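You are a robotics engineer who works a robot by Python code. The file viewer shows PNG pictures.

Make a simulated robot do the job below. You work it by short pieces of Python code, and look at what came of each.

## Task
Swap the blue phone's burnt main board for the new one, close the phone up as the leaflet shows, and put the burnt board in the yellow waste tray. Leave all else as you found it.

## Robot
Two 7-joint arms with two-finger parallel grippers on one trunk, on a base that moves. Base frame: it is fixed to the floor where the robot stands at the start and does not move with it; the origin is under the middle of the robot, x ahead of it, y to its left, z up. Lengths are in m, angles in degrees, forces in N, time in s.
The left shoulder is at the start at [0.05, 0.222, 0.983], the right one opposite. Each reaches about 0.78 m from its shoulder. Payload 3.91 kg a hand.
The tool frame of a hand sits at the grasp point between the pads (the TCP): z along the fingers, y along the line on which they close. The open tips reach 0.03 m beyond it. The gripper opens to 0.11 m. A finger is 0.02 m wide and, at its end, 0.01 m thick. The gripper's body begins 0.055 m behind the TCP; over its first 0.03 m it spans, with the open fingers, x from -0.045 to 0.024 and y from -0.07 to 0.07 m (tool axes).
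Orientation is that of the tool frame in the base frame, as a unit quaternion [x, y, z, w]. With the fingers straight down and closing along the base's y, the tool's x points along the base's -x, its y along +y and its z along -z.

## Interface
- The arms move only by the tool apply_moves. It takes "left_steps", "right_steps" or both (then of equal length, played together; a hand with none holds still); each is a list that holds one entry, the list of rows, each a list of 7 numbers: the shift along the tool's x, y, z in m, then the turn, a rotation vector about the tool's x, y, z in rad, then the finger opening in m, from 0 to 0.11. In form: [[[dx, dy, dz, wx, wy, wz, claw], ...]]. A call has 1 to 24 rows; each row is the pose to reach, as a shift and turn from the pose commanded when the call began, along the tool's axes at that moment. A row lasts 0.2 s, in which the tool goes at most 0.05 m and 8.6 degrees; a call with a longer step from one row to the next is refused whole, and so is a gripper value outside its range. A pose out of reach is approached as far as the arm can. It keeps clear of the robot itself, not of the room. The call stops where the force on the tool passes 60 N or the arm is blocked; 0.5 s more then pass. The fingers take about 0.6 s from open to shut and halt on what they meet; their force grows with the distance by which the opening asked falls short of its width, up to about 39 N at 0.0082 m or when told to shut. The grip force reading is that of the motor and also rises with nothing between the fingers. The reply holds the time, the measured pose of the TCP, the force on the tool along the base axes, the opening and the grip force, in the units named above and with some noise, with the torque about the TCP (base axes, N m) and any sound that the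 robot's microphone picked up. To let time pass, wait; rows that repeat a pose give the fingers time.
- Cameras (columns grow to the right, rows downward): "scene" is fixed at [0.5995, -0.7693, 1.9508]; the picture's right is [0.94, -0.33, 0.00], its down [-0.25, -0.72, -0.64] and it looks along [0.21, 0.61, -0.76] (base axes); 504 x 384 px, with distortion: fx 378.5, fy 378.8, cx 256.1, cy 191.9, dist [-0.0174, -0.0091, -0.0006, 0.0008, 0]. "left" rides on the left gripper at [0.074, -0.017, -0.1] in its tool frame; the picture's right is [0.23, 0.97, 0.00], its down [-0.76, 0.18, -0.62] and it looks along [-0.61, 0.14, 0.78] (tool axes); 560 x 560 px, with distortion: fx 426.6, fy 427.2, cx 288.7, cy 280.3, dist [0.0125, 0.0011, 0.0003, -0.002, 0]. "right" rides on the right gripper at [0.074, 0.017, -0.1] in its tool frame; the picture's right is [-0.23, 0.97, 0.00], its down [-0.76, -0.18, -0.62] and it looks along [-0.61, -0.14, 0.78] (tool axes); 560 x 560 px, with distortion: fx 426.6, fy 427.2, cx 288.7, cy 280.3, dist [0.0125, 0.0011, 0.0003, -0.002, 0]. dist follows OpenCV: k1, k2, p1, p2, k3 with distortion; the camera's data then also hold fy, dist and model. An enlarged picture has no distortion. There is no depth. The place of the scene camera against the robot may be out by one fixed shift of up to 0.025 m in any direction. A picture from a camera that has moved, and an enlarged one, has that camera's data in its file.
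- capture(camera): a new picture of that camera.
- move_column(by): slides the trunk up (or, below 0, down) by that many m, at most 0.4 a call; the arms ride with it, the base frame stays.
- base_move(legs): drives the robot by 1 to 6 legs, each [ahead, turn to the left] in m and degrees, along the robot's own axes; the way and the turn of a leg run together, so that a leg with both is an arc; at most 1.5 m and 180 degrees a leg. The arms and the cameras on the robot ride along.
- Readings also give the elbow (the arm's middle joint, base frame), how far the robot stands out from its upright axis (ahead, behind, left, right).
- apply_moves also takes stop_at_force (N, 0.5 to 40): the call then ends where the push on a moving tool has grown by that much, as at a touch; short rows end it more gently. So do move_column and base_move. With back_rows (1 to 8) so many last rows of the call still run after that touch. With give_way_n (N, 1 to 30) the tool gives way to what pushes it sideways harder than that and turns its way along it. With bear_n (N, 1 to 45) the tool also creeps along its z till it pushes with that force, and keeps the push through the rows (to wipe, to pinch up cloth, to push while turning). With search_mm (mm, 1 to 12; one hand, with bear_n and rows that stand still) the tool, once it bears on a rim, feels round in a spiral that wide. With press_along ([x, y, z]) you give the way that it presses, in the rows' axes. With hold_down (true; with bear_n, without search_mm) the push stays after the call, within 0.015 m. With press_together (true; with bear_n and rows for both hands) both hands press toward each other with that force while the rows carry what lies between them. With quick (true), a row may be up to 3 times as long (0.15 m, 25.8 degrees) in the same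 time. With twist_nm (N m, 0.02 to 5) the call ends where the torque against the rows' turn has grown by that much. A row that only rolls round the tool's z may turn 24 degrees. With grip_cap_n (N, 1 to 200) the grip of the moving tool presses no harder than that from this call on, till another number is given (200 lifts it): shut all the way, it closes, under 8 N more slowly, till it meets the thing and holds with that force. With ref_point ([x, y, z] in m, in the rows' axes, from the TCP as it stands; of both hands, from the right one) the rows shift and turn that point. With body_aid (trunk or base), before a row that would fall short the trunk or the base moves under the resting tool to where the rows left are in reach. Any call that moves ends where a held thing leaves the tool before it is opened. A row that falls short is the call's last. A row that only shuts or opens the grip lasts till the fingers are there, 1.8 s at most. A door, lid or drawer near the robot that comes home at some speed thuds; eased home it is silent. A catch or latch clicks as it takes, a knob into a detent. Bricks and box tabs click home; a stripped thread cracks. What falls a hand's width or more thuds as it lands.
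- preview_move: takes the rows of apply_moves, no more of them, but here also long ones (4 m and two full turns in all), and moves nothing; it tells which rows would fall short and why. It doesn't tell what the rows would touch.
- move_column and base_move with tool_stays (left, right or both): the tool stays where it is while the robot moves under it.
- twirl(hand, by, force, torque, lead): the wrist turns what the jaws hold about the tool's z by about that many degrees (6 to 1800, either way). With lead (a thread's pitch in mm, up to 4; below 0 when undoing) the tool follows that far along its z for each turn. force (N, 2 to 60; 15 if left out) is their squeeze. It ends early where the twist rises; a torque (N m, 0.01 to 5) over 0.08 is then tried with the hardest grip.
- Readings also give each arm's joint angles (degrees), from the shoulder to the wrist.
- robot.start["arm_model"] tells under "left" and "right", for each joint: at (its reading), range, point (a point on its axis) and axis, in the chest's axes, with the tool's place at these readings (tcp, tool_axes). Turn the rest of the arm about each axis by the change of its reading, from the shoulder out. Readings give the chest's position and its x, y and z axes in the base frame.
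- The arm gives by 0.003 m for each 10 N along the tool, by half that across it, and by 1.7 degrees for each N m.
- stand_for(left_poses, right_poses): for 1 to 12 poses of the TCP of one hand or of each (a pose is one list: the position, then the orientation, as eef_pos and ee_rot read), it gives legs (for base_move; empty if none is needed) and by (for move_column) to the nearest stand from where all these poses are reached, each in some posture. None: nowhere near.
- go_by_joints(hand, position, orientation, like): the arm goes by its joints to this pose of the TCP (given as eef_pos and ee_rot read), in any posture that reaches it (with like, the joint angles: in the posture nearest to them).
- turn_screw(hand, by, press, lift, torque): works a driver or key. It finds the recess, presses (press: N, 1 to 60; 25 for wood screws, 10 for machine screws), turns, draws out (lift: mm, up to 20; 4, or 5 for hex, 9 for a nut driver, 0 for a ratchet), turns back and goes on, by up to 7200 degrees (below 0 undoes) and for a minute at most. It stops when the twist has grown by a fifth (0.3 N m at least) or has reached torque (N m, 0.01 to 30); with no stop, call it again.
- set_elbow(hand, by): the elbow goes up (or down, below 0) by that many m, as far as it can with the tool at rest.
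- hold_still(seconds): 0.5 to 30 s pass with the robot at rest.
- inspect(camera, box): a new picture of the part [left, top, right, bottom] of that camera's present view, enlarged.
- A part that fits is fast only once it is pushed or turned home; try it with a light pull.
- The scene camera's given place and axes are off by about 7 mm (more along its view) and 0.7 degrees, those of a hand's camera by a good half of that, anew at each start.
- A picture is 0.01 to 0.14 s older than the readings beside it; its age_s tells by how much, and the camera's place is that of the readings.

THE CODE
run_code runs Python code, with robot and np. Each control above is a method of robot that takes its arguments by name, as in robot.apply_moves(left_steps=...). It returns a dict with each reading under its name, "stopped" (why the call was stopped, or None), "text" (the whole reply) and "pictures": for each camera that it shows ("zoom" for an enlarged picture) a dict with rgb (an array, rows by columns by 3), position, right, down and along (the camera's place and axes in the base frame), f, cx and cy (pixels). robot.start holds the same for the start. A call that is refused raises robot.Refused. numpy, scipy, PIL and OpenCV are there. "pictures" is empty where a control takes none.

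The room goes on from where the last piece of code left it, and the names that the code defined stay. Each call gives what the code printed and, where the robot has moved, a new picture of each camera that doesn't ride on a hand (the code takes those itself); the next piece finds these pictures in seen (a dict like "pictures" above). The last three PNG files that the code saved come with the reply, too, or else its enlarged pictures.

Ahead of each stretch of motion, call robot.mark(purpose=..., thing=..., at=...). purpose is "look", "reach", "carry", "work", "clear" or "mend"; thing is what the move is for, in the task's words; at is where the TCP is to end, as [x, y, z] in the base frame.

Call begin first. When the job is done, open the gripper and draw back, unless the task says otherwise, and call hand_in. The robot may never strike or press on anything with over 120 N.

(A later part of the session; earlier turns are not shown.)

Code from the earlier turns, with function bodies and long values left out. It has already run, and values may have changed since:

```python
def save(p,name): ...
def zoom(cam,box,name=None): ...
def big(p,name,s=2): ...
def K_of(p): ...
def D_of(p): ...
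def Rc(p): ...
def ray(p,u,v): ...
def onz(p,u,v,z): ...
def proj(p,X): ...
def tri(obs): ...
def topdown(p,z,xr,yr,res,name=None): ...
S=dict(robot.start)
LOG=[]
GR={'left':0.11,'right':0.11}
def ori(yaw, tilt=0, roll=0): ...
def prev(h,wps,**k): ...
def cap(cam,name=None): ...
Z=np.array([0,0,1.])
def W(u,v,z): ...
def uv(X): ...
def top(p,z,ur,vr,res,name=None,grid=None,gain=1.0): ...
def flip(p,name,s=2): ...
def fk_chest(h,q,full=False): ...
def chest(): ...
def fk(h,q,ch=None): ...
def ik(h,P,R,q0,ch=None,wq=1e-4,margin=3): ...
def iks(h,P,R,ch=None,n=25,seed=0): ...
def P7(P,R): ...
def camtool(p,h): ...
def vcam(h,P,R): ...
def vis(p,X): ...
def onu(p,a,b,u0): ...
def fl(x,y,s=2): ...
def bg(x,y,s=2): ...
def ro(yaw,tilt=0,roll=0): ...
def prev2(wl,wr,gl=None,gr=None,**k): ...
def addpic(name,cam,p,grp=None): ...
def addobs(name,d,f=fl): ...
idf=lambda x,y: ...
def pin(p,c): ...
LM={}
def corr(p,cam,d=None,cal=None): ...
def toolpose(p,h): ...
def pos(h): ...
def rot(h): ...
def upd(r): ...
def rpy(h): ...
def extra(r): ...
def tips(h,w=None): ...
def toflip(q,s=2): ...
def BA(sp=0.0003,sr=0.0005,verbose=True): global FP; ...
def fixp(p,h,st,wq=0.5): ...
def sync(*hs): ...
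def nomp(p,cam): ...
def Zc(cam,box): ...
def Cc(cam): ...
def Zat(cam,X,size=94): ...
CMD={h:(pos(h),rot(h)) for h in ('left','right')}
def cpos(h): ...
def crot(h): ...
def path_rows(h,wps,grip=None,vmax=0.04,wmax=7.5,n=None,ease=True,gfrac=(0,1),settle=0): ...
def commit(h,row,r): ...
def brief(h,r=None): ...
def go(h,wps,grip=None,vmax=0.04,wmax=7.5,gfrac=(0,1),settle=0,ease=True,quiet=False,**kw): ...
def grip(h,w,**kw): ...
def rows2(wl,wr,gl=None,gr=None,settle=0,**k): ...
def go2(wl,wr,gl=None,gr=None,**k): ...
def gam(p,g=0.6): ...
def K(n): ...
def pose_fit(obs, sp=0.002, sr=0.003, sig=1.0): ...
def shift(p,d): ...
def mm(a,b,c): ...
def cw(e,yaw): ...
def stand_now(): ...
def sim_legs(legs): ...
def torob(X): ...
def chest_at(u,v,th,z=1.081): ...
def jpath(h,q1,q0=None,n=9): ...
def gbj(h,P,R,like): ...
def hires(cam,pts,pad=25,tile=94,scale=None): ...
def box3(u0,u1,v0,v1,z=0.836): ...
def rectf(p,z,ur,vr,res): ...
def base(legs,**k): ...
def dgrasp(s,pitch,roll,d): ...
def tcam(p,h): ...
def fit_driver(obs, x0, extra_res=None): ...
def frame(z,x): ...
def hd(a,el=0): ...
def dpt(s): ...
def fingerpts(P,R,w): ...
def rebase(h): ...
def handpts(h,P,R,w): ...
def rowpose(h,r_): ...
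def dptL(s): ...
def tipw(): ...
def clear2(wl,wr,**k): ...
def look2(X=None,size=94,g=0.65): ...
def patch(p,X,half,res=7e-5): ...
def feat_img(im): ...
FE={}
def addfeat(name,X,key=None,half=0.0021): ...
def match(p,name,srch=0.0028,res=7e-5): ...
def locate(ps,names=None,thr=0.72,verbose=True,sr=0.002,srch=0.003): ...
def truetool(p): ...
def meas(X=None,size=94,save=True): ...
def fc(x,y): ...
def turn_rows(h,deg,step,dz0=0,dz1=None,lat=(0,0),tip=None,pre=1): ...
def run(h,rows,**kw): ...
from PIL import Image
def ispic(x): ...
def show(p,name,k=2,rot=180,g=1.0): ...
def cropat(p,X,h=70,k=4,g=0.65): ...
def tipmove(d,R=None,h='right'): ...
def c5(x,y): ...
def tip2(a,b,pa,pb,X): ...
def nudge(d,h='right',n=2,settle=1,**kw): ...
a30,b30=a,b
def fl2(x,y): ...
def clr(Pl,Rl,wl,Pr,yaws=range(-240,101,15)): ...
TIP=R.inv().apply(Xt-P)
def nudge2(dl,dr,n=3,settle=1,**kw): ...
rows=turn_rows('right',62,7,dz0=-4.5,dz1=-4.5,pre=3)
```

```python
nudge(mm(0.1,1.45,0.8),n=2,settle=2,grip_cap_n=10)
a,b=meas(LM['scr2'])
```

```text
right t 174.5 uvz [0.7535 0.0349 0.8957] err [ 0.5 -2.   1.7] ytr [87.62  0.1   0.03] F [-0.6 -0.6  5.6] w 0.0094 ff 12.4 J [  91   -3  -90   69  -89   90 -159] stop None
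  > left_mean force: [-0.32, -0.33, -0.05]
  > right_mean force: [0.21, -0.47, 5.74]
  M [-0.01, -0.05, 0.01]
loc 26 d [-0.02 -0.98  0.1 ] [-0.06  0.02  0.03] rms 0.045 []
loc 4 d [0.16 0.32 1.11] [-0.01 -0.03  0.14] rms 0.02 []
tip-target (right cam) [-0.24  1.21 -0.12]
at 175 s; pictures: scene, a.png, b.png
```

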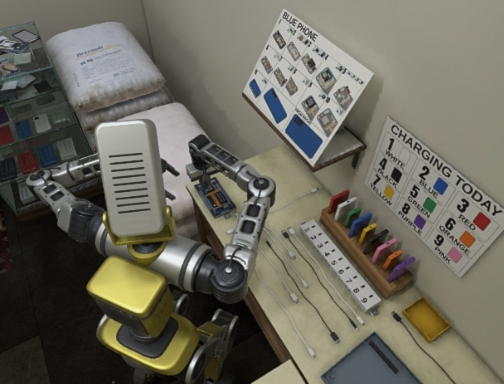

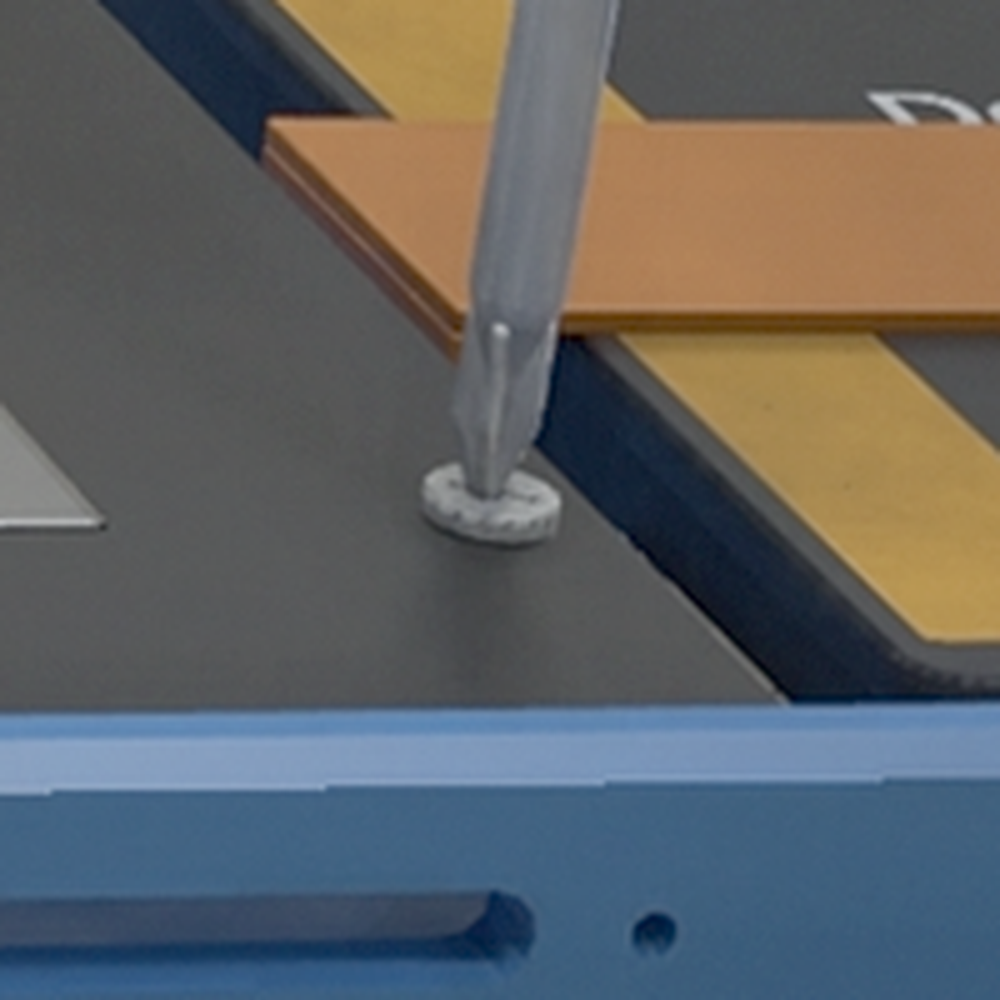

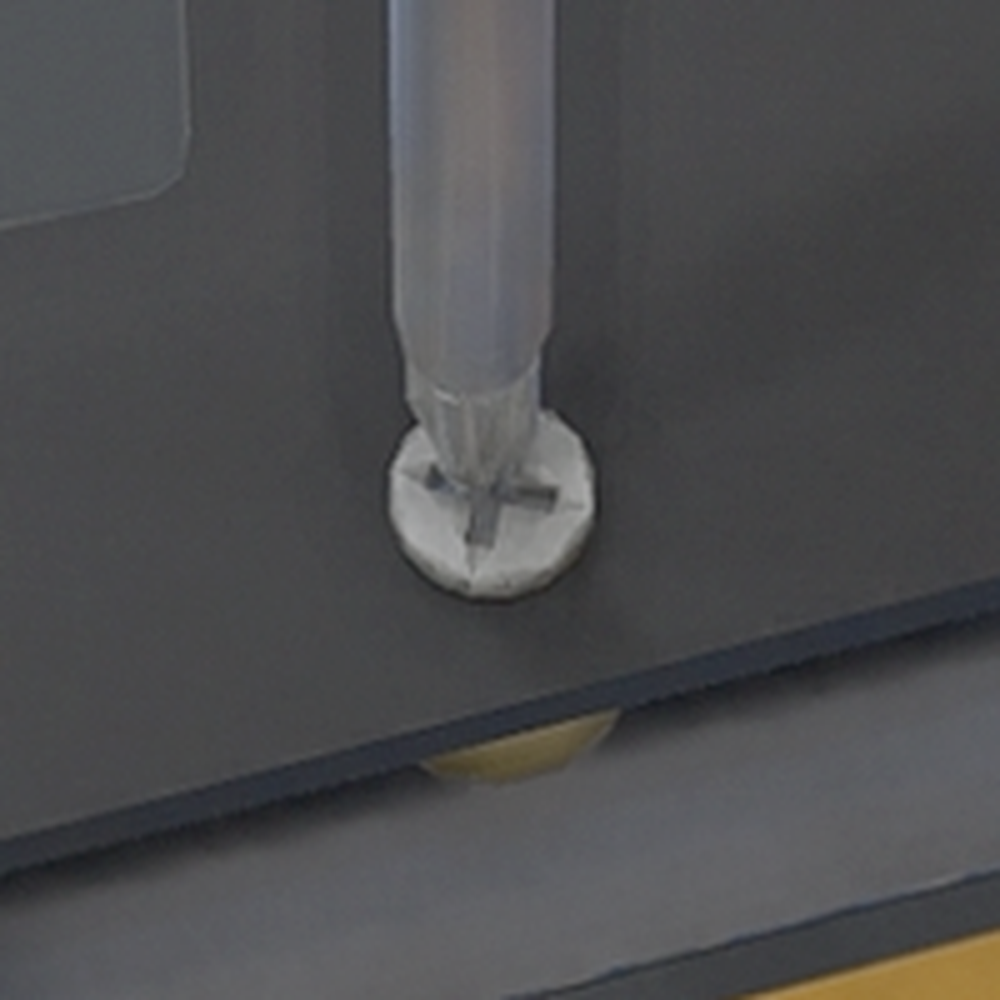

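```python
def rollrows(deg,z0=0.0,z1=None,lat=None,step=23.5,h='right'):
    # deg>0: clockwise seen from above (tool +z); z in mm along the tool (down +)
    z1=z0 if z1 is None else z1; n=int(np.ceil(abs(deg)/step)); lat=np.zeros(2) if lat is None else lat
    return [[float(lat[0]),float(lat[1]),float((z0+(z1-z0)*i/n)/1000),0.0,0.0,float(np.radians(deg)*i/n),float(GR[h])] for i in range(1,n+1)]
def zrows(zs,lat=None,h='right',w=0.0):
    lat=np.zeros(2) if lat is None else lat
    return [[float(lat[0]),float(lat[1]),float(z/1000),0.0,0.0,float(np.radians(w)),float(GR[h])] for z in zs]
rows=zrows([-1.5,-4.9])+rollrows(322,-4.9)
try:
    pv=robot.preview_move(right_steps=[rows]); print(pv['text'][:600])
except Exception as e: print('ref',e)
```

```text
every row is in reach
at 175 s; pictures: scene
```

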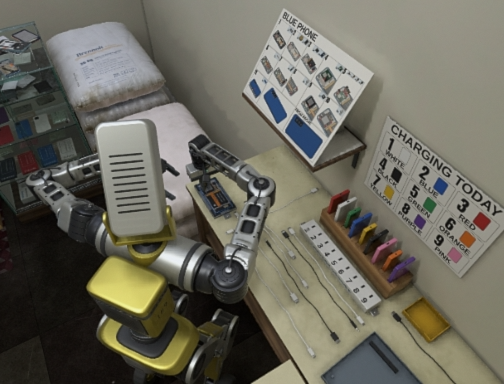

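```python
run('right',rows,grip_cap_n=200)
def meas(X,size=94,save=True,wide=330,verbose=True):
    cl=Cc('left'); cr_=Cc('right')
    def zz(cam,c0,X,size):
        c=proj(c0,X); l=int(np.clip(c[0]-size/2,0,560-size)); t=int(np.clip(c[1]-size/2,0,560-size)); return Zc(cam,[l,t,l+size,t+size])
    a=zz('left',cl,X,size); b=zz('right',cr_,X,size); aw=zz('left',cl,X+mm(10,0,0),160); bw=zz('right',cr_,X+mm(10,0,0),wide)
    a,_=locate([a,aw],verbose=verbose); b,_=locate([b,bw],verbose=verbose)
    ims=[]
    for p,n in((a,'a.png'),(b,'b.png')):
        q=proj(p,X).astype(int); r0_=np.clip(q[1]-100,0,360); c0_=np.clip(q[0]-100,0,360); cr=dict(p); cr['rgb']=p['rgb'][r0_:r0_+200,c0_:c0_+200]; cr['cx']=p['cx']-c0_; cr['cy']=p['cy']-r0_
        p['crop']=cr
        if save: flip(gam(cr,0.65),n,5)
    P,R=truetool(b); b['off']=uv(P+R.apply(TIP)-X)*1000; b['axis']=uv(P+R.apply([0,0,TIP[2]])-X)*1000
    print('tip-target',b['off'].round(2),'axis',b['axis'].round(2))
    return a,b
a,b=meas(LM['scr2'])
```

```text
right t 178.2 uvz [0.7542 0.0364 0.8978] err [ 1.2 -0.5 -1.1] ytr [125.76  -0.03   0.12] F [-0.2  0.1  0.2] w 0.0091 ff 39.2 J [ 93  -3 -93  69 -86  88 163] stop None
  M [0.0, 0.01, 0.04]
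loc 25 d [ 0.12 -0.93  0.  ] [-0.1   0.01  0.02] rms 0.041 []
loc 15 d [-0.8  -0.72  0.47] [-0.13 -0.02  0.09] rms 0.042 []
tip-target [-1.51  0.66  1.17] axis [-0.48 -0.48  1.18]
at 178 s; pictures: scene, a.png, b.png
```

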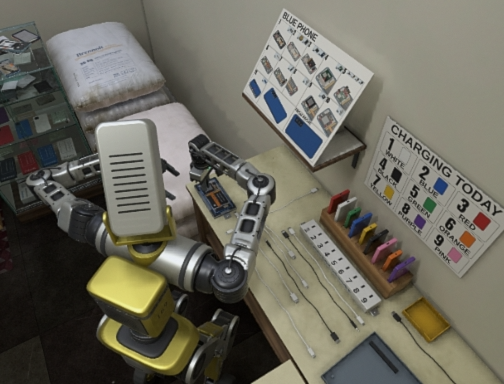

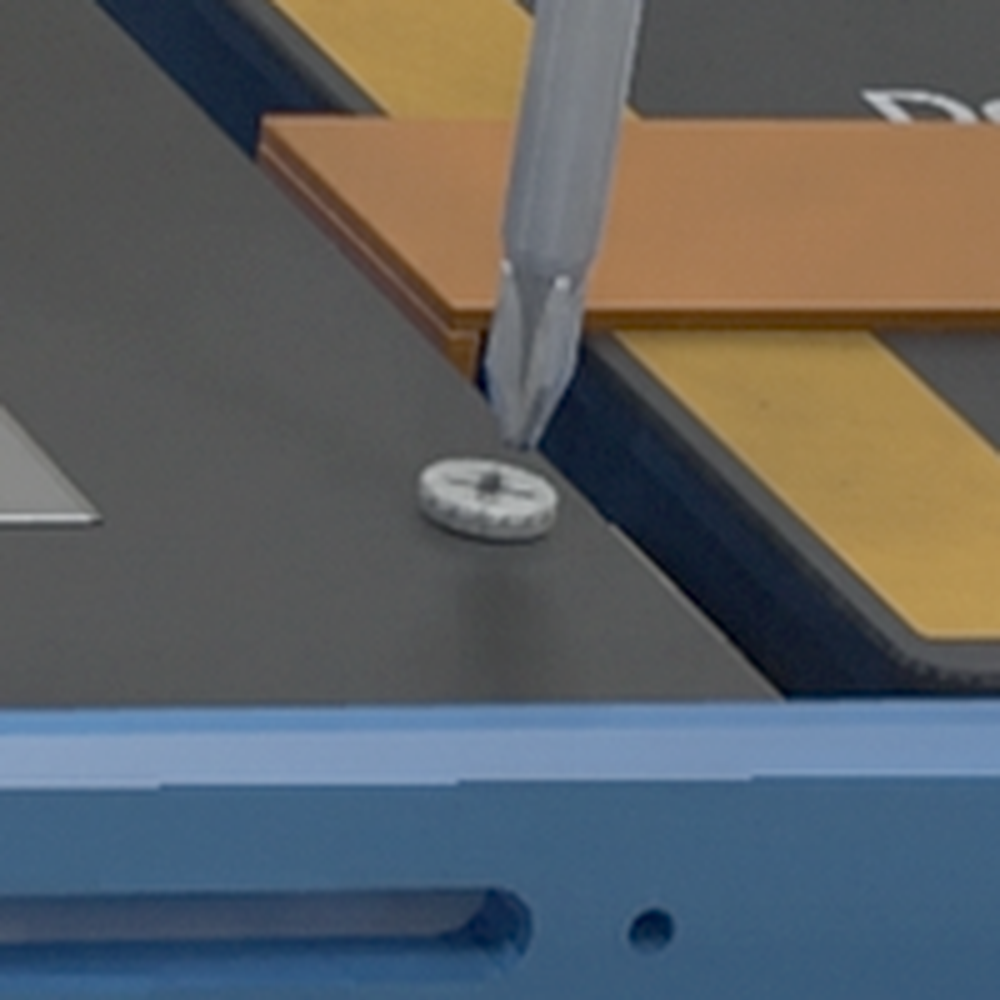

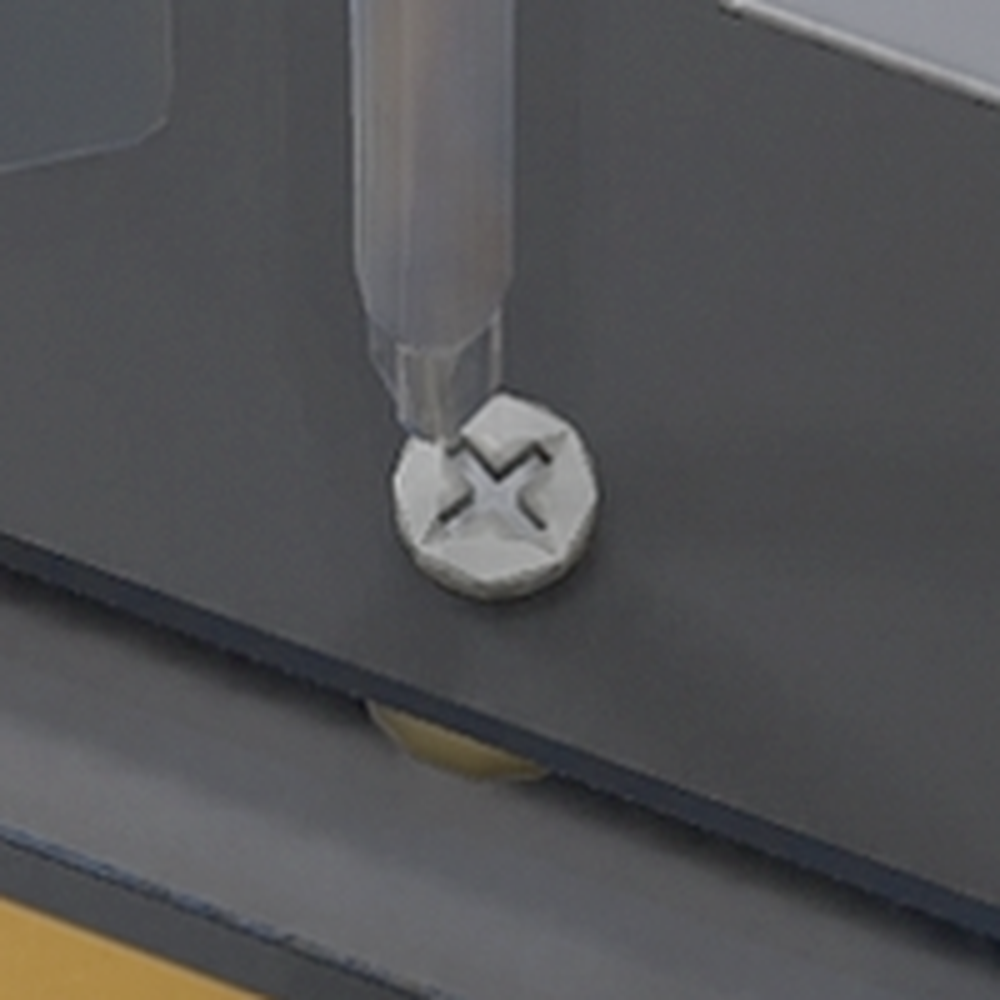

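```python
Xt,_=tip2(a,b,(521,446),(432,428),LM['scr2']); dd=uv(Xt-LM['scr2'])*1000; print(dd.round(2))
P,R=truetool(b); TIP=R.inv().apply(Xt-P); print(TIP*1000)
nudge(mm(-dd[0],-dd[1],-1.3),n=1,settle=1)
a,b=meas(LM['scr2'])
```

```text
[-0.91 -0.02  1.41]
[-0.6286  0.087  59.1506]
right t 178.7 uvz [0.7554 0.037  0.897 ] err [ 1.5  0.  -0.6] ytr [125.78   0.05   0.06] F [0.1 0.5 0.8] w 0.0091 ff 39.3 J [ 93  -3 -93  68 -86  88 163] stop None
  M [0.0, -0.04, 0.0]
loc 24 d [ 0.12 -0.9   0.07] [-0.12  0.03  0.02] rms 0.04 []
loc 15 d [-0.58 -0.96  0.24] [-0.14 -0.02  0.1 ] rms 0.041 []
tip-target [0.52 0.39 0.37] axis [ 0.95 -0.07  0.37]
at 179 s; pictures: scene, a.png, b.png
```

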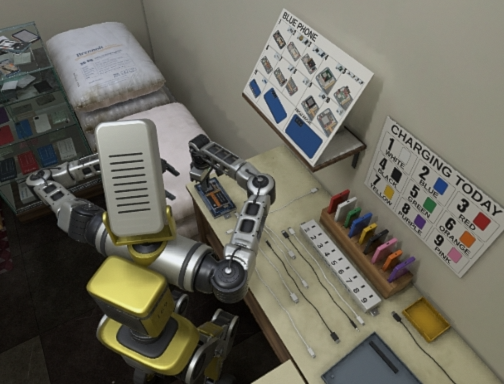

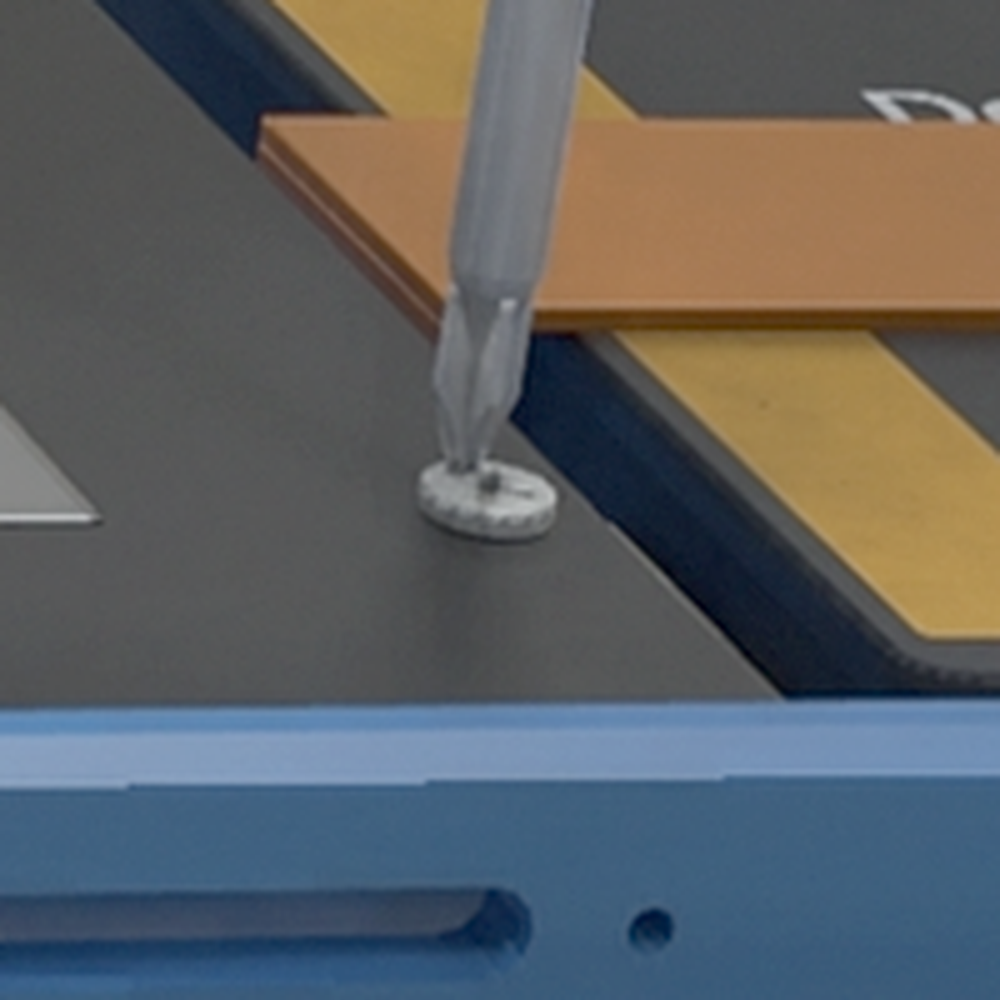

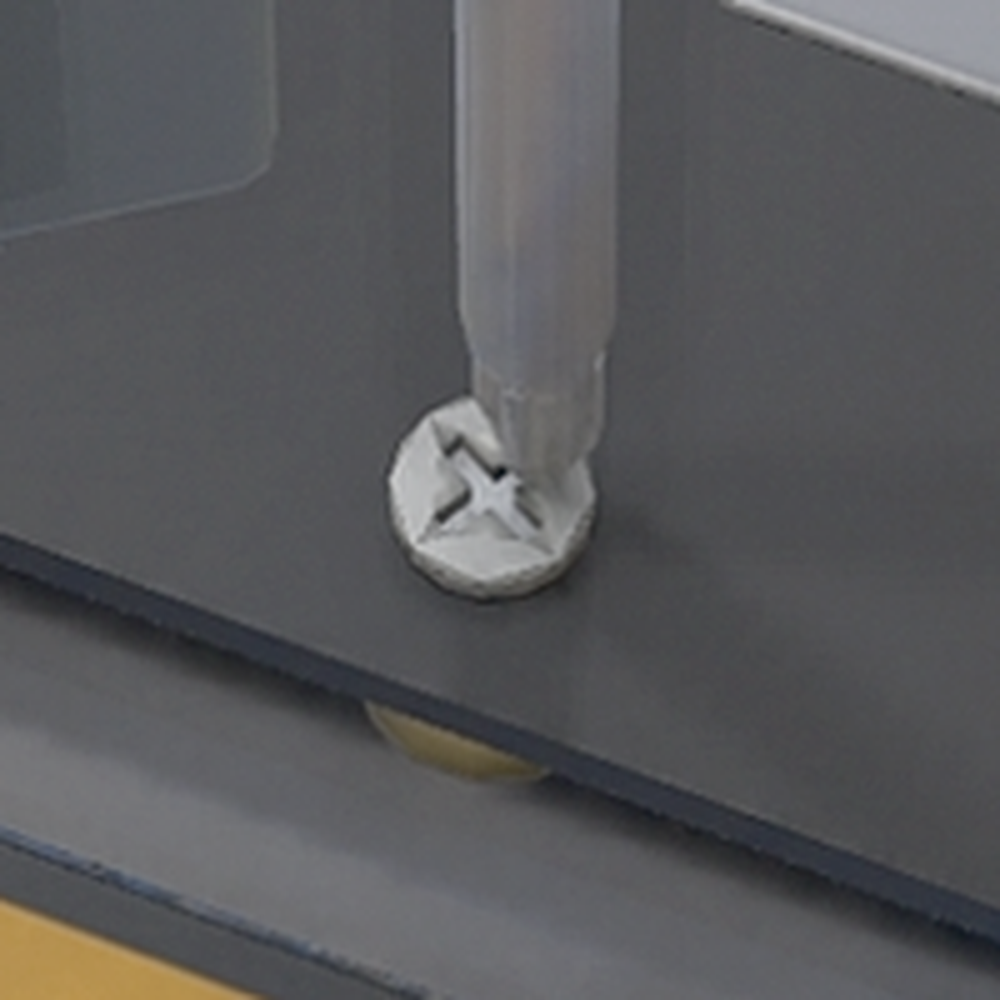

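```python
def latt(d): return crot('right').inv().apply(mm(d[0],d[1],0))[:2]
lt=latt((-0.45,-0.1))
rows=zrows([1.6,3.3],lt)+rollrows(-324,3.3,lat=lt)
run('right',rows)
a,b=meas(LM['scr2'])
```

```text
right t 182.4 uvz [0.7542 0.0358 0.8964] err [ 0.8 -1.1  2.1] ytr [89.76  0.23 -0.02] F [ 0.1 -0.7  6.8] w 0.0091 ff 38.8 J [  91   -3  -91   69  -89   89 -161] stop None
  M [-0.06, -0.02, -0.01]
loc 26 d [-0.09 -1.16  0.08] [-0.07  0.02  0.05] rms 0.039 []
loc 12 d [-0.47 -0.58  0.79] [-0.02  0.03  0.1 ] rms 0.02 []
tip-target [-0.23  0.4   0.47] axis [-0.14 -0.23  0.47]
at 182 s; pictures: scene, a.png, b.png
```

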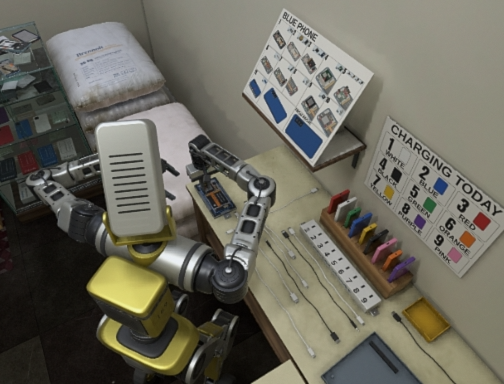

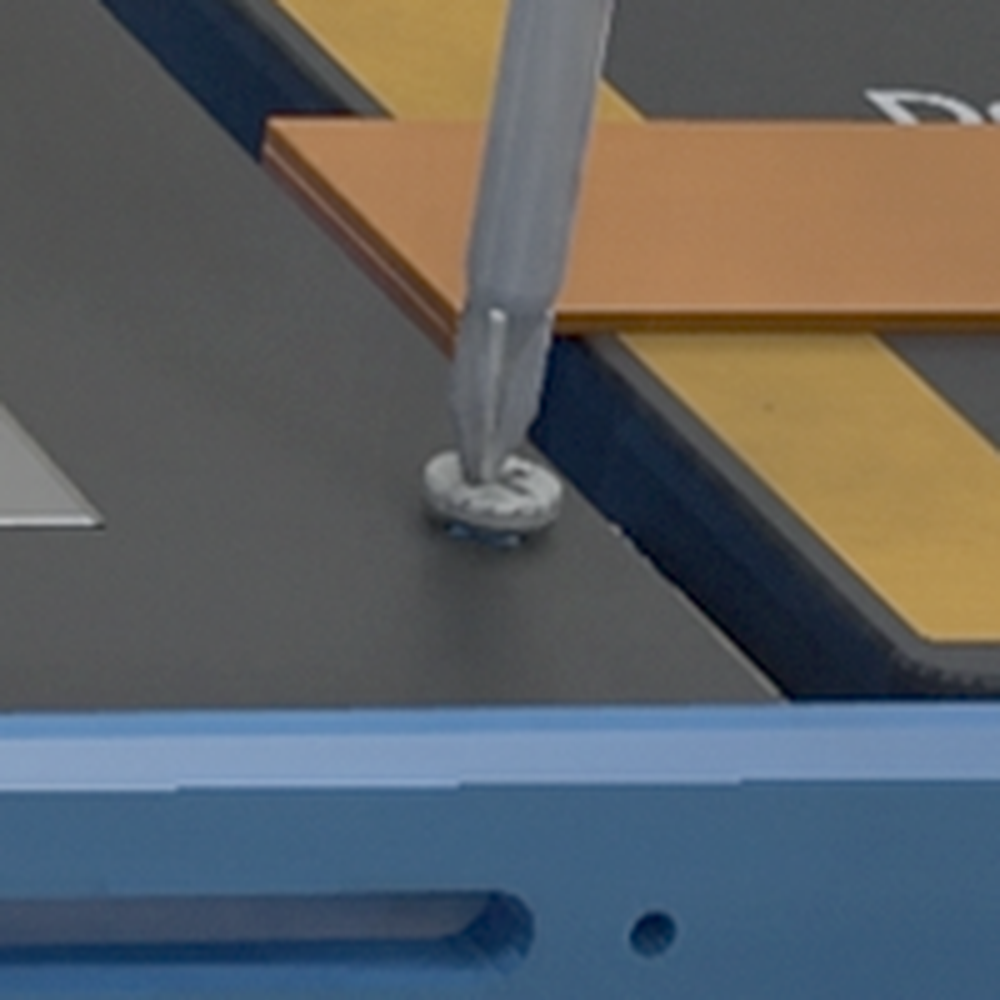

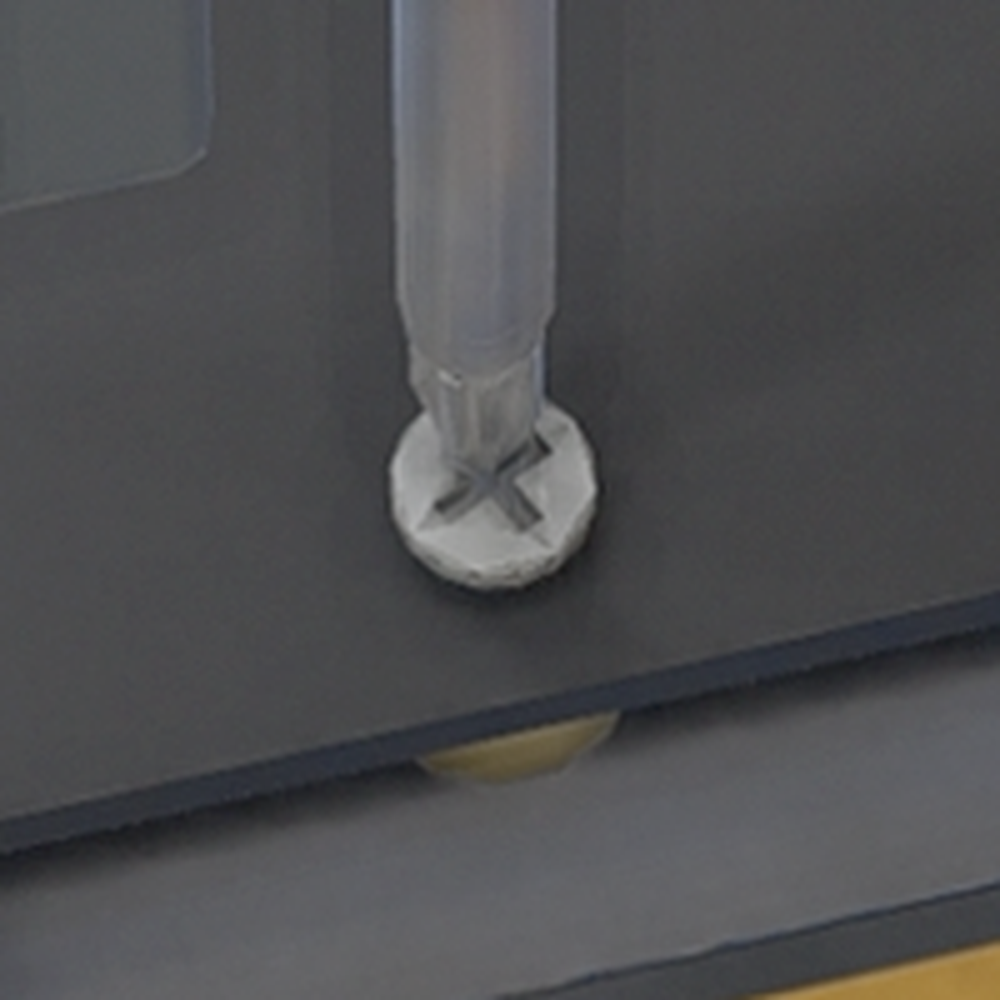

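```python
HIST=[]
def strip(name='a.png',last=6):
    H_=HIST[-last:]
    r1=np.hstack([cropat(h['a'],h['X']+mm(0,0,1),50,3) for h in H_]); r2=np.hstack([cropat(h['b'],h['X']+mm(0,0,1),50,3) for h in H_])
    Image.fromarray(np.vstack([r1,r2])).save(name)
def look(X,tag=''):
    a,b=meas(X,save=False,verbose=False); HIST.append(dict(a=a,b=b,X=X,tag=tag)); return a,b
def J7(): return S['right_joint angles'][6]
def windback(sgn,lift):
    # sgn=-1: unscrewing strokes (wind back clockwise)
    deg=(-sgn*163-J7())
    return run('right',zrows([-lift*0.55,-lift])+rollrows(deg,-lift))
def stroke(X,sgn,top,press=2.6,deg=None,**kw):
    a,b=look(X,'hover'); e=0.5*(b['off'][:2]+b['axis'][:2]); gap=b['off'][2]-top
    lt=latt(-0.8*e) if np.linalg.norm(e)>0.4 else None
    deg=(sgn*163-J7()) if deg is None else deg
    dz=gap+press
    r=run('right',zrows([gap+0.2,dz],lt)+rollrows(deg,dz,lat=lt),**kw)
    a,b=look(X,'end'); return b['off'][2]
top=0.47
for k in range(3):
    windback(-1,4.2 if k else 4.5)
    top=stroke(LM['scr2'],-1,top); print('== top',round(top,2))
strip()
```

```text
right t 185.9 uvz [0.7539 0.0358 0.8982] err [ 0.6 -1.1 -0.6] ytr [125.82  -0.17  -0.14] F [ 0.3 -0.4  0. ] w 0.0091 ff 39.1 J [ 94  -4 -94  68 -85  87 162] stop None
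  M [0.02, -0.04, -0.04]
Traceback (most recent call last):
  File "code132", line 7, in meas
    a,_=locate([a,aw],verbose=verbose); b,_=locate([b,bw],verbose=verbose)
        ~~~~~~^^^^^^^^^^^^^^^^^^^^^^^^
  File "code85", line 31, in locate
    m=match(q,n,srch if it==0 else 0.0007)
  File "code85", line 19, in match
    I=feat_img(patch(p,X,half+srch,res)); R=cv2.matchTemplate(I,T,cv2.TM_CCOEFF_NORMED); _,sc,_,(x,y)=cv2.minMaxLoc(R)
               ~~~~~^^^^^^^^^^^^^^^^^^^
  File "code85", line 4, in patch
    c=uv(X); im=top(p,c[2],[c[0]-half,c[0]+half+1e-9],[c[1]-half,c[1]+half+1e-9],res); return im
                ~~~^^^^^^^^^^^^^^^^^^^^^^^^^^^^^^^^^^^^^^^^^^^^^^^^^^^^^^^^^^^^^^^^^^
TypeError: 'float' object is not callable
at 186 s; pictures: scene, 719_zoom.png, 720_zoom.png, 721_zoom.png
```

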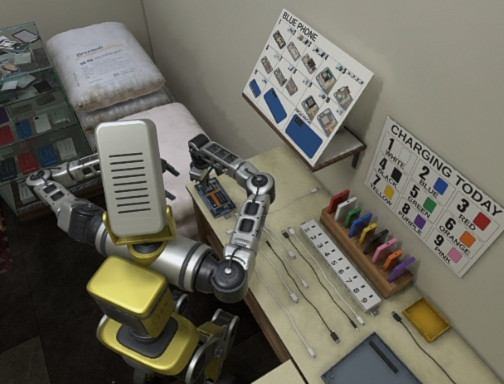

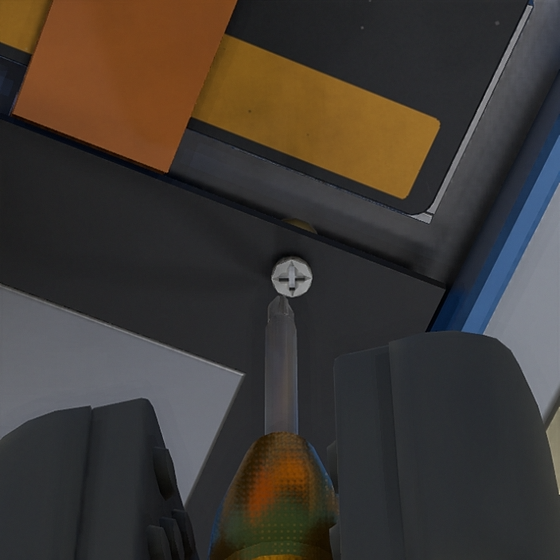

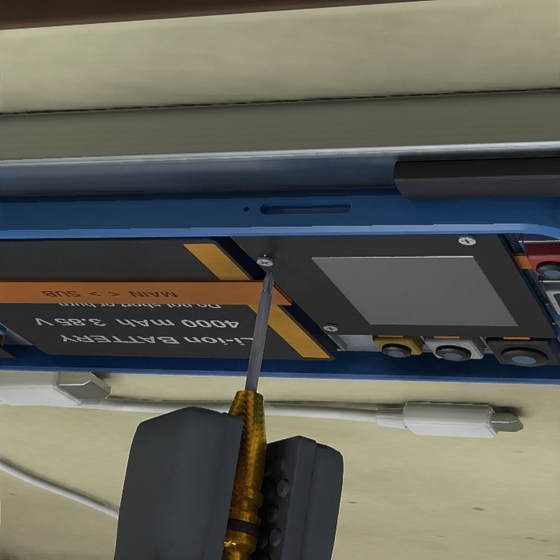

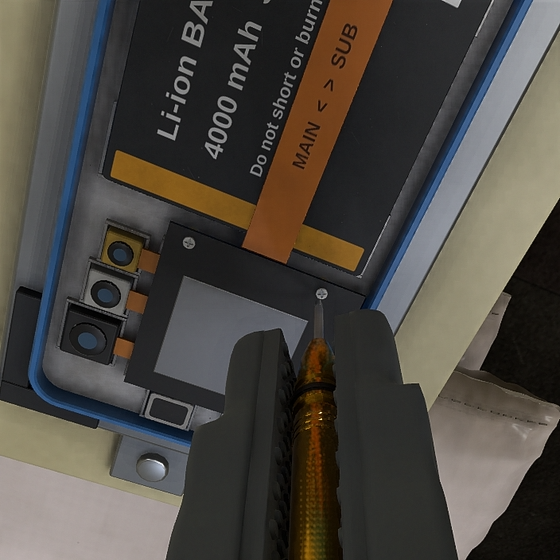

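```python
import linecache
src=None
for k,v in sorted(linecache.cache.items()):
    if k.startswith('code') and len(v)>2:
        L=v[2]
        for i,l in enumerate(L):
            if l.startswith('def top('):
                j=i+1
                while j<len(L) and (L[j].startswith(' ') or not L[j].strip()): j+=1
                print(k); print(''.join(L[i:j])); src=''.join(L[i:j])
print({k:(np.round(uv(v[0])*1000,1).tolist()) for k,v in FE.items()})
```

```text
code10
{'y1': [806.7, 28.3, 836.6], 'y2': [748.5, 28.1, 836.6], 'y3': [748.6, 21.9, 836.6], 'y4': [806.9, 22.3, 836.6], 't0': [799.0, 12.5, 836.6], 't1': [798.5, 3.0, 836.6], 't2': [798.5, -6.0, 836.6], 't3': [798.5, -15.0, 836.6], 't4': [788.5, 12.5, 836.6], 't5': [788.5, 3.0, 836.6], 't6': [788.5, -6.0, 836.6], 't7': [788.5, -15.0, 836.6], 't8': [758.5, -29.0, 836.6], 't9': [753.5, -29.0, 836.6], 't10': [758.5, -34.0, 836.6], 't11': [753.5, -34.0, 836.6], 'e0': [782.8, 82.6, 835.2], 'e1': [773.9, 82.6, 835.2], 'e2': [782.8, 87.6, 835.2], 'e3': [773.9, 87.6, 835.2], 'g1': [785.5, 73.3, 836.8], 'g2': [753.6, 73.0, 836.8], 'g3': [753.8, 44.1, 836.8], 'g4': [785.6, 44.3, 836.8]}
at 186 s; pictures: none, as the robot has not moved
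```

```python
exec(compile(src,'restored','exec'))
HT=0.47
for k in range(3):
    if k: windback(-1,4.2)
    HT=stroke(LM['scr2'],-1,HT); print('== top',round(HT,2))
strip()
```

```text
tip-target [0.32 1.08 1.74] axis [0.76 0.62 1.74]
right t 189.8 uvz [0.7531 0.0353 0.8966] err [ 0.1 -0.9  1.7] ytr [91.37  0.25 -0.28] F [ 1.1 -1.4  7.4] w 0.0091 ff 38.7 J [  91   -3  -91   69  -89   89 -162] stop None
  M [-0.01, -0.05, 0.01]
tip-target [-0.39  0.4   0.68] axis [-0.29 -0.23  0.68]
== top 0.68
right t 193.4 uvz [0.7546 0.0348 0.8981] err [ 1.6 -1.4 -1. ] ytr [126.03  -0.18   0.09] F [-0.1  0.1 -0.4] w 0.0091 ff 39.7 J [ 94  -3 -95  69 -84  87 162] stop None
  M [0.01, 0.03, 0.01]
tip-target [ 0.02 -0.68  1.78] axis [ 0.46 -1.13  1.79]
right t 197.1 uvz [0.7529 0.0368 0.8978] err [ 0.1 -0.2  2.4] ytr [90.87  0.16 -0.2 ] F [-0.4 -0.9  5.9] w 0.0091 ff 38.6 J [  91   -3  -91   69  -89   89 -162] stop None
  M [-0.03, -0.06, 0.02]
tip-target [0.07 0.68 1.  ] axis [0.16 0.05 1.  ]
== top 1.0
right t 200.9 uvz [0.7552 0.0358 0.8987] err [ 2.4 -1.1 -0.9] ytr [125.71  -0.02   0.11] F [-0.2 -0.4  0.4] w 0.0091 ff 39.0 J [ 94  -4 -95  68 -84  87 162] stop None
  M [0.02, 0.0, 0.02]
tip-target [-0.41  0.21  2.21] axis [ 0.03 -0.25  2.21]
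right t 204.6 uvz [0.7532 0.0357 0.8983] err [ 0.4 -1.2  2.5] ytr [91.25  0.27 -0.34] F [-0.2 -1.   6.8] w 0.0091 ff 38.9 J [  91   -3  -91   69  -89   89 -162] stop None
  M [-0.08, -0.02, 0.01]
tip-target [-0.23  0.46  1.25] axis [-0.13 -0.17  1.25]
== top 1.25
at 205 s; pictures: scene, a.png
```

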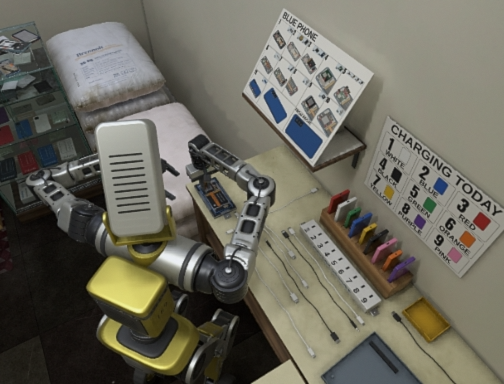

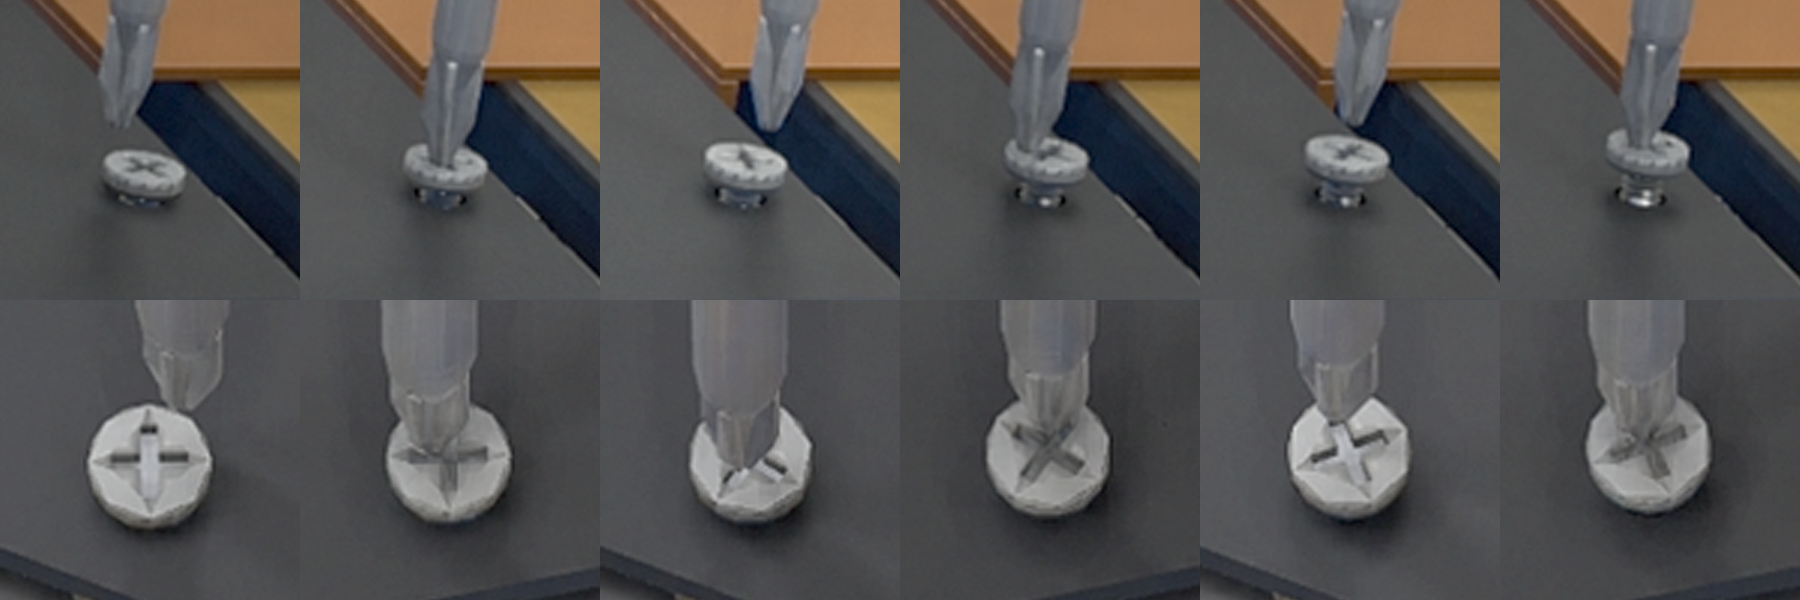

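```python
def cycles(X,n,press=2.0,first_lift=None):
    global HT
    for k in range(n):
        windback(-1,(first_lift if (k==0 and first_lift) else press+1.6))
        h=stroke(X,-1,HT,press); d=h-HT; HT=h; print('== top',round(HT,2),'rise',round(d,2))
        if not 0.12<d<0.45 or S.get('stopped'): break
    strip()
cycles(LM['scr2'],3,first_lift=4.2)
```

```text
right t 208.3 uvz [0.7534 0.0369 0.8986] err [ 0.7 -0.1 -1.4] ytr [126.26   0.14  -0.26] F [-0.5 -0.3  0. ] w 0.0091 ff 39.1 J [ 94  -3 -95  69 -84  86 162] stop None
  M [0.0, -0.02, 0.03]
tip-target [-0.77  0.79  2.26] axis [-0.32  0.34  2.26]
right t 211.8 uvz [0.7546 0.0366 0.8961] err [ 1.4  0.1 -0.9] ytr [91.39 -0.05 -0.06] F [ 1.6 -0.5  0.8] w 0.0091 ff 38.9 J [  91   -3  -91   68  -89   89 -163] stop None
  M [0.02, -0.04, 0.02]
tip-target [ 1.47  0.41 -0.64] axis [ 1.58 -0.22 -0.64]
== top -0.64 rise -1.89
at 212 s; pictures: scene, a.png
```

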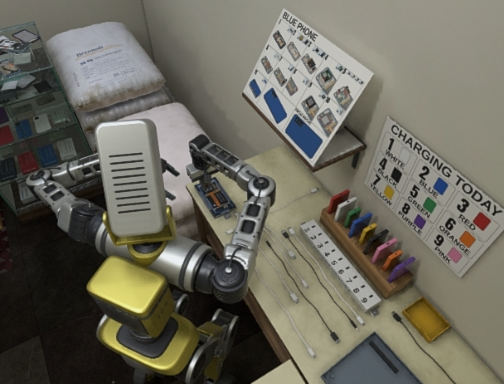

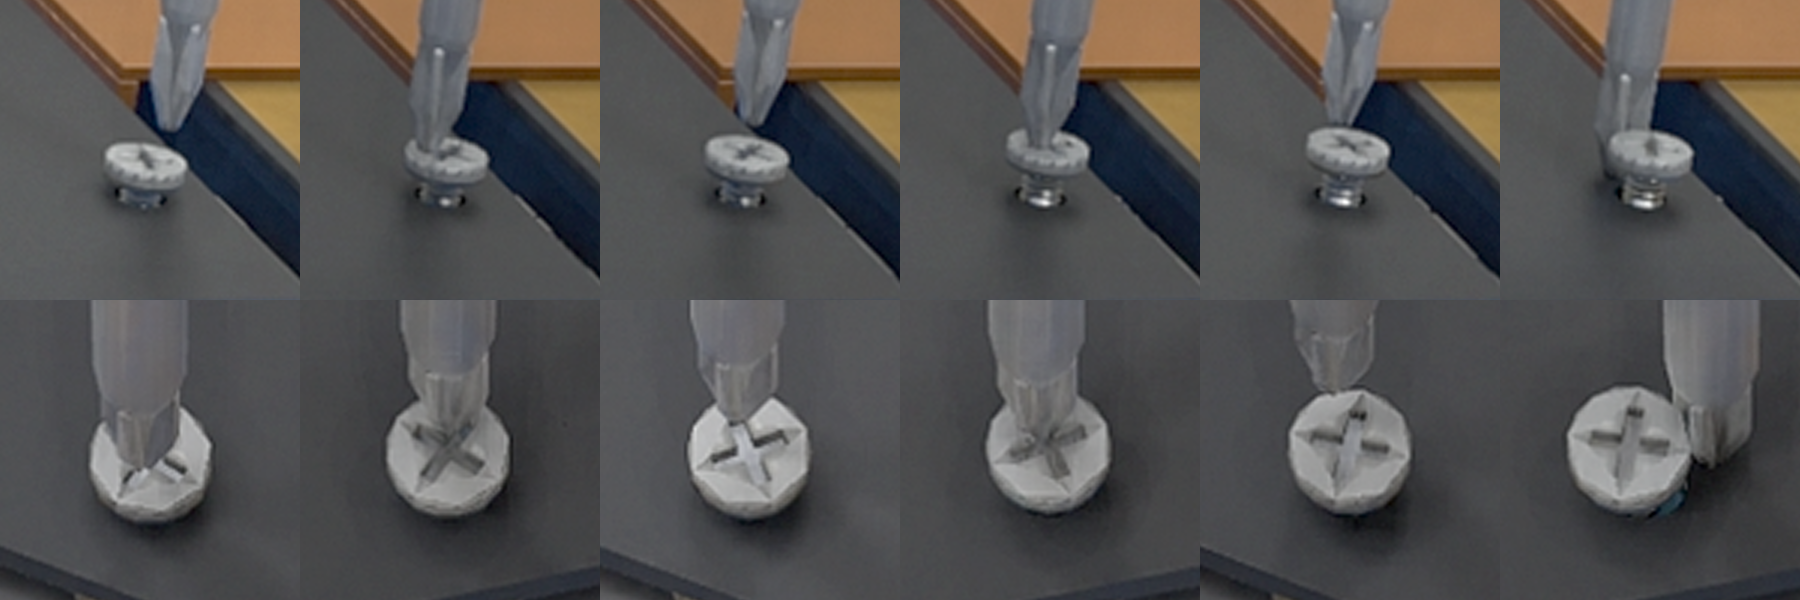

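```python
def headtop(a,X):
    # height of the head's top over X, from the side camera: fit a bright ellipse (r 1.4 mm) and its rim
    g=a['rgb'].astype(np.float32).min(2); best=[]
    th=np.linspace(0,2*np.pi,40,endpoint=False)
    from scipy.ndimage import map_coordinates as mc
    d=(a['position']-X); d[2]=0; d/=np.linalg.norm(d); n=np.cross(Z,d)
    for h in np.arange(-0.4,5,0.02):
        C=X+mm(0,0,h); ins=[];out=[]
        for t in np.radians(np.r_[np.arange(35,101,8),np.arange(260,326,8)]):
            e=(-d*np.cos(t)+n*np.sin(t))
            if np.cos(t)>0: ins.append(C+e*0.00135-Z*0.00007); out.append(C+e*0.00145+Z*0.00010)
        for t in np.radians(np.arange(-70,71,10)):
            e=(d*np.cos(t)+n*np.sin(t)); ins.append(C+e*0.0014-Z*0.00036); out.append(C+e*0.0014-Z*0.00075)
        qi=proj(a,np.array(ins)); qo=proj(a,np.array(out))
        best.append((float(np.mean(mc(g,qi[:,::-1].T,order=1)-mc(g,qo[:,::-1].T,order=1))),h))
    return max(best)[::-1]
print([np.round(headtop(h['a'],h['X']),2).tolist() for h in HIST], np.round(headtop(a30,LM['scr2']),2))
robot.mark(purpose='work',thing='shield screw',at=[float(x) for x in LM['scr2']+mm(0,0,61)])
lt=latt((-1.3,0.2))
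run('right',zrows([-2.0])+zrows([-3.6],lt*0.3)+zrows([-3.6],lt)+rollrows(130-J7(),-3.6,lat=lt))
a,b=look(LM['scr2']); print(headtop(a,LM['scr2'])); strip(last=3)
```

```text
[[0.4, 50.35], [0.6, 48.2], [0.64, 63.82], [0.9, 35.59], [0.94, 50.78], [1.18, 38.45], [1.2, 49.56], [1.14, 51.69]] [ 0.06 48.36]
right t 215.5 uvz [0.7521 0.0361 0.9007] err [ 0.2 -0.6  0.1] ytr [158.7   -0.02  -0.14] F [ 0.2 -0.3  0.2] w 0.0091 ff 38.6 J [ 94  -3 -94  69 -85  87 130] stop None
  M [0.0, 0.02, -0.01]
tip-target [-0.56 -0.23  3.52] axis [ 0.06 -0.38  3.52]
(np.float64(1.1600000000000015), 57.45808029174805)
at 215 s; pictures: scene, a.png
```

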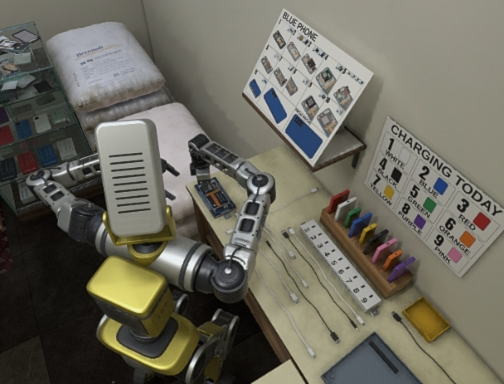

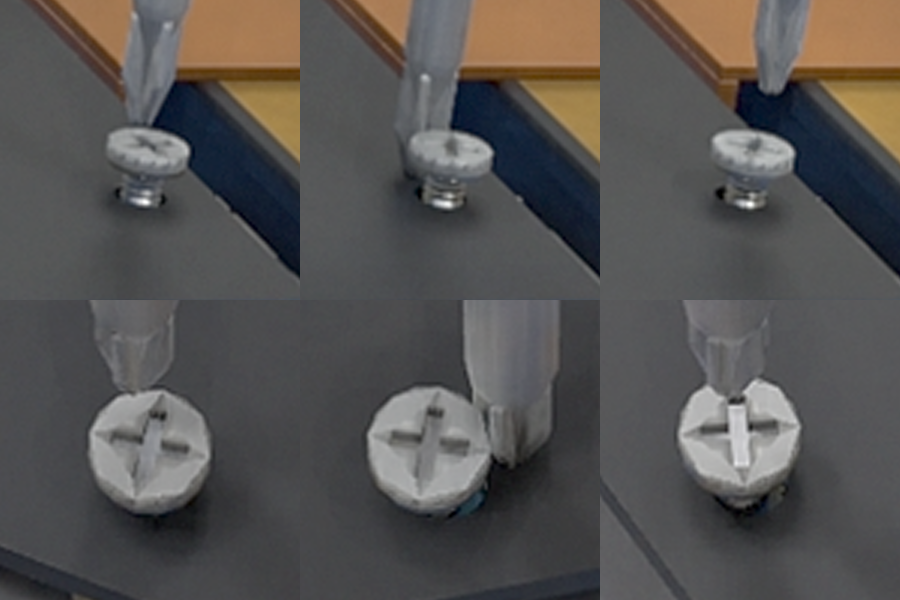

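```python
X=LM['scr2']+mm(0,0,0.5)
r1=np.hstack([cropat(HIST[i]['a'],X,30,9,0.55) for i in (5,6,8)]); r2=np.hstack([cropat(HIST[i]['b'],X,30,9,0.55) for i in (5,6,8)])
Image.fromarray(np.vstack([r1,r2])).save('a.png')
for r in LOG[-6:]:
    t=r['text'] if isinstance(r,dict) else r
    print([l for l in t.split('\n') if 'sound' in l or 'heard' in l or 'click' in l])
```

```text
[]
[]
[]
[]
[]
[]
at 215 s; pictures: a.png
```

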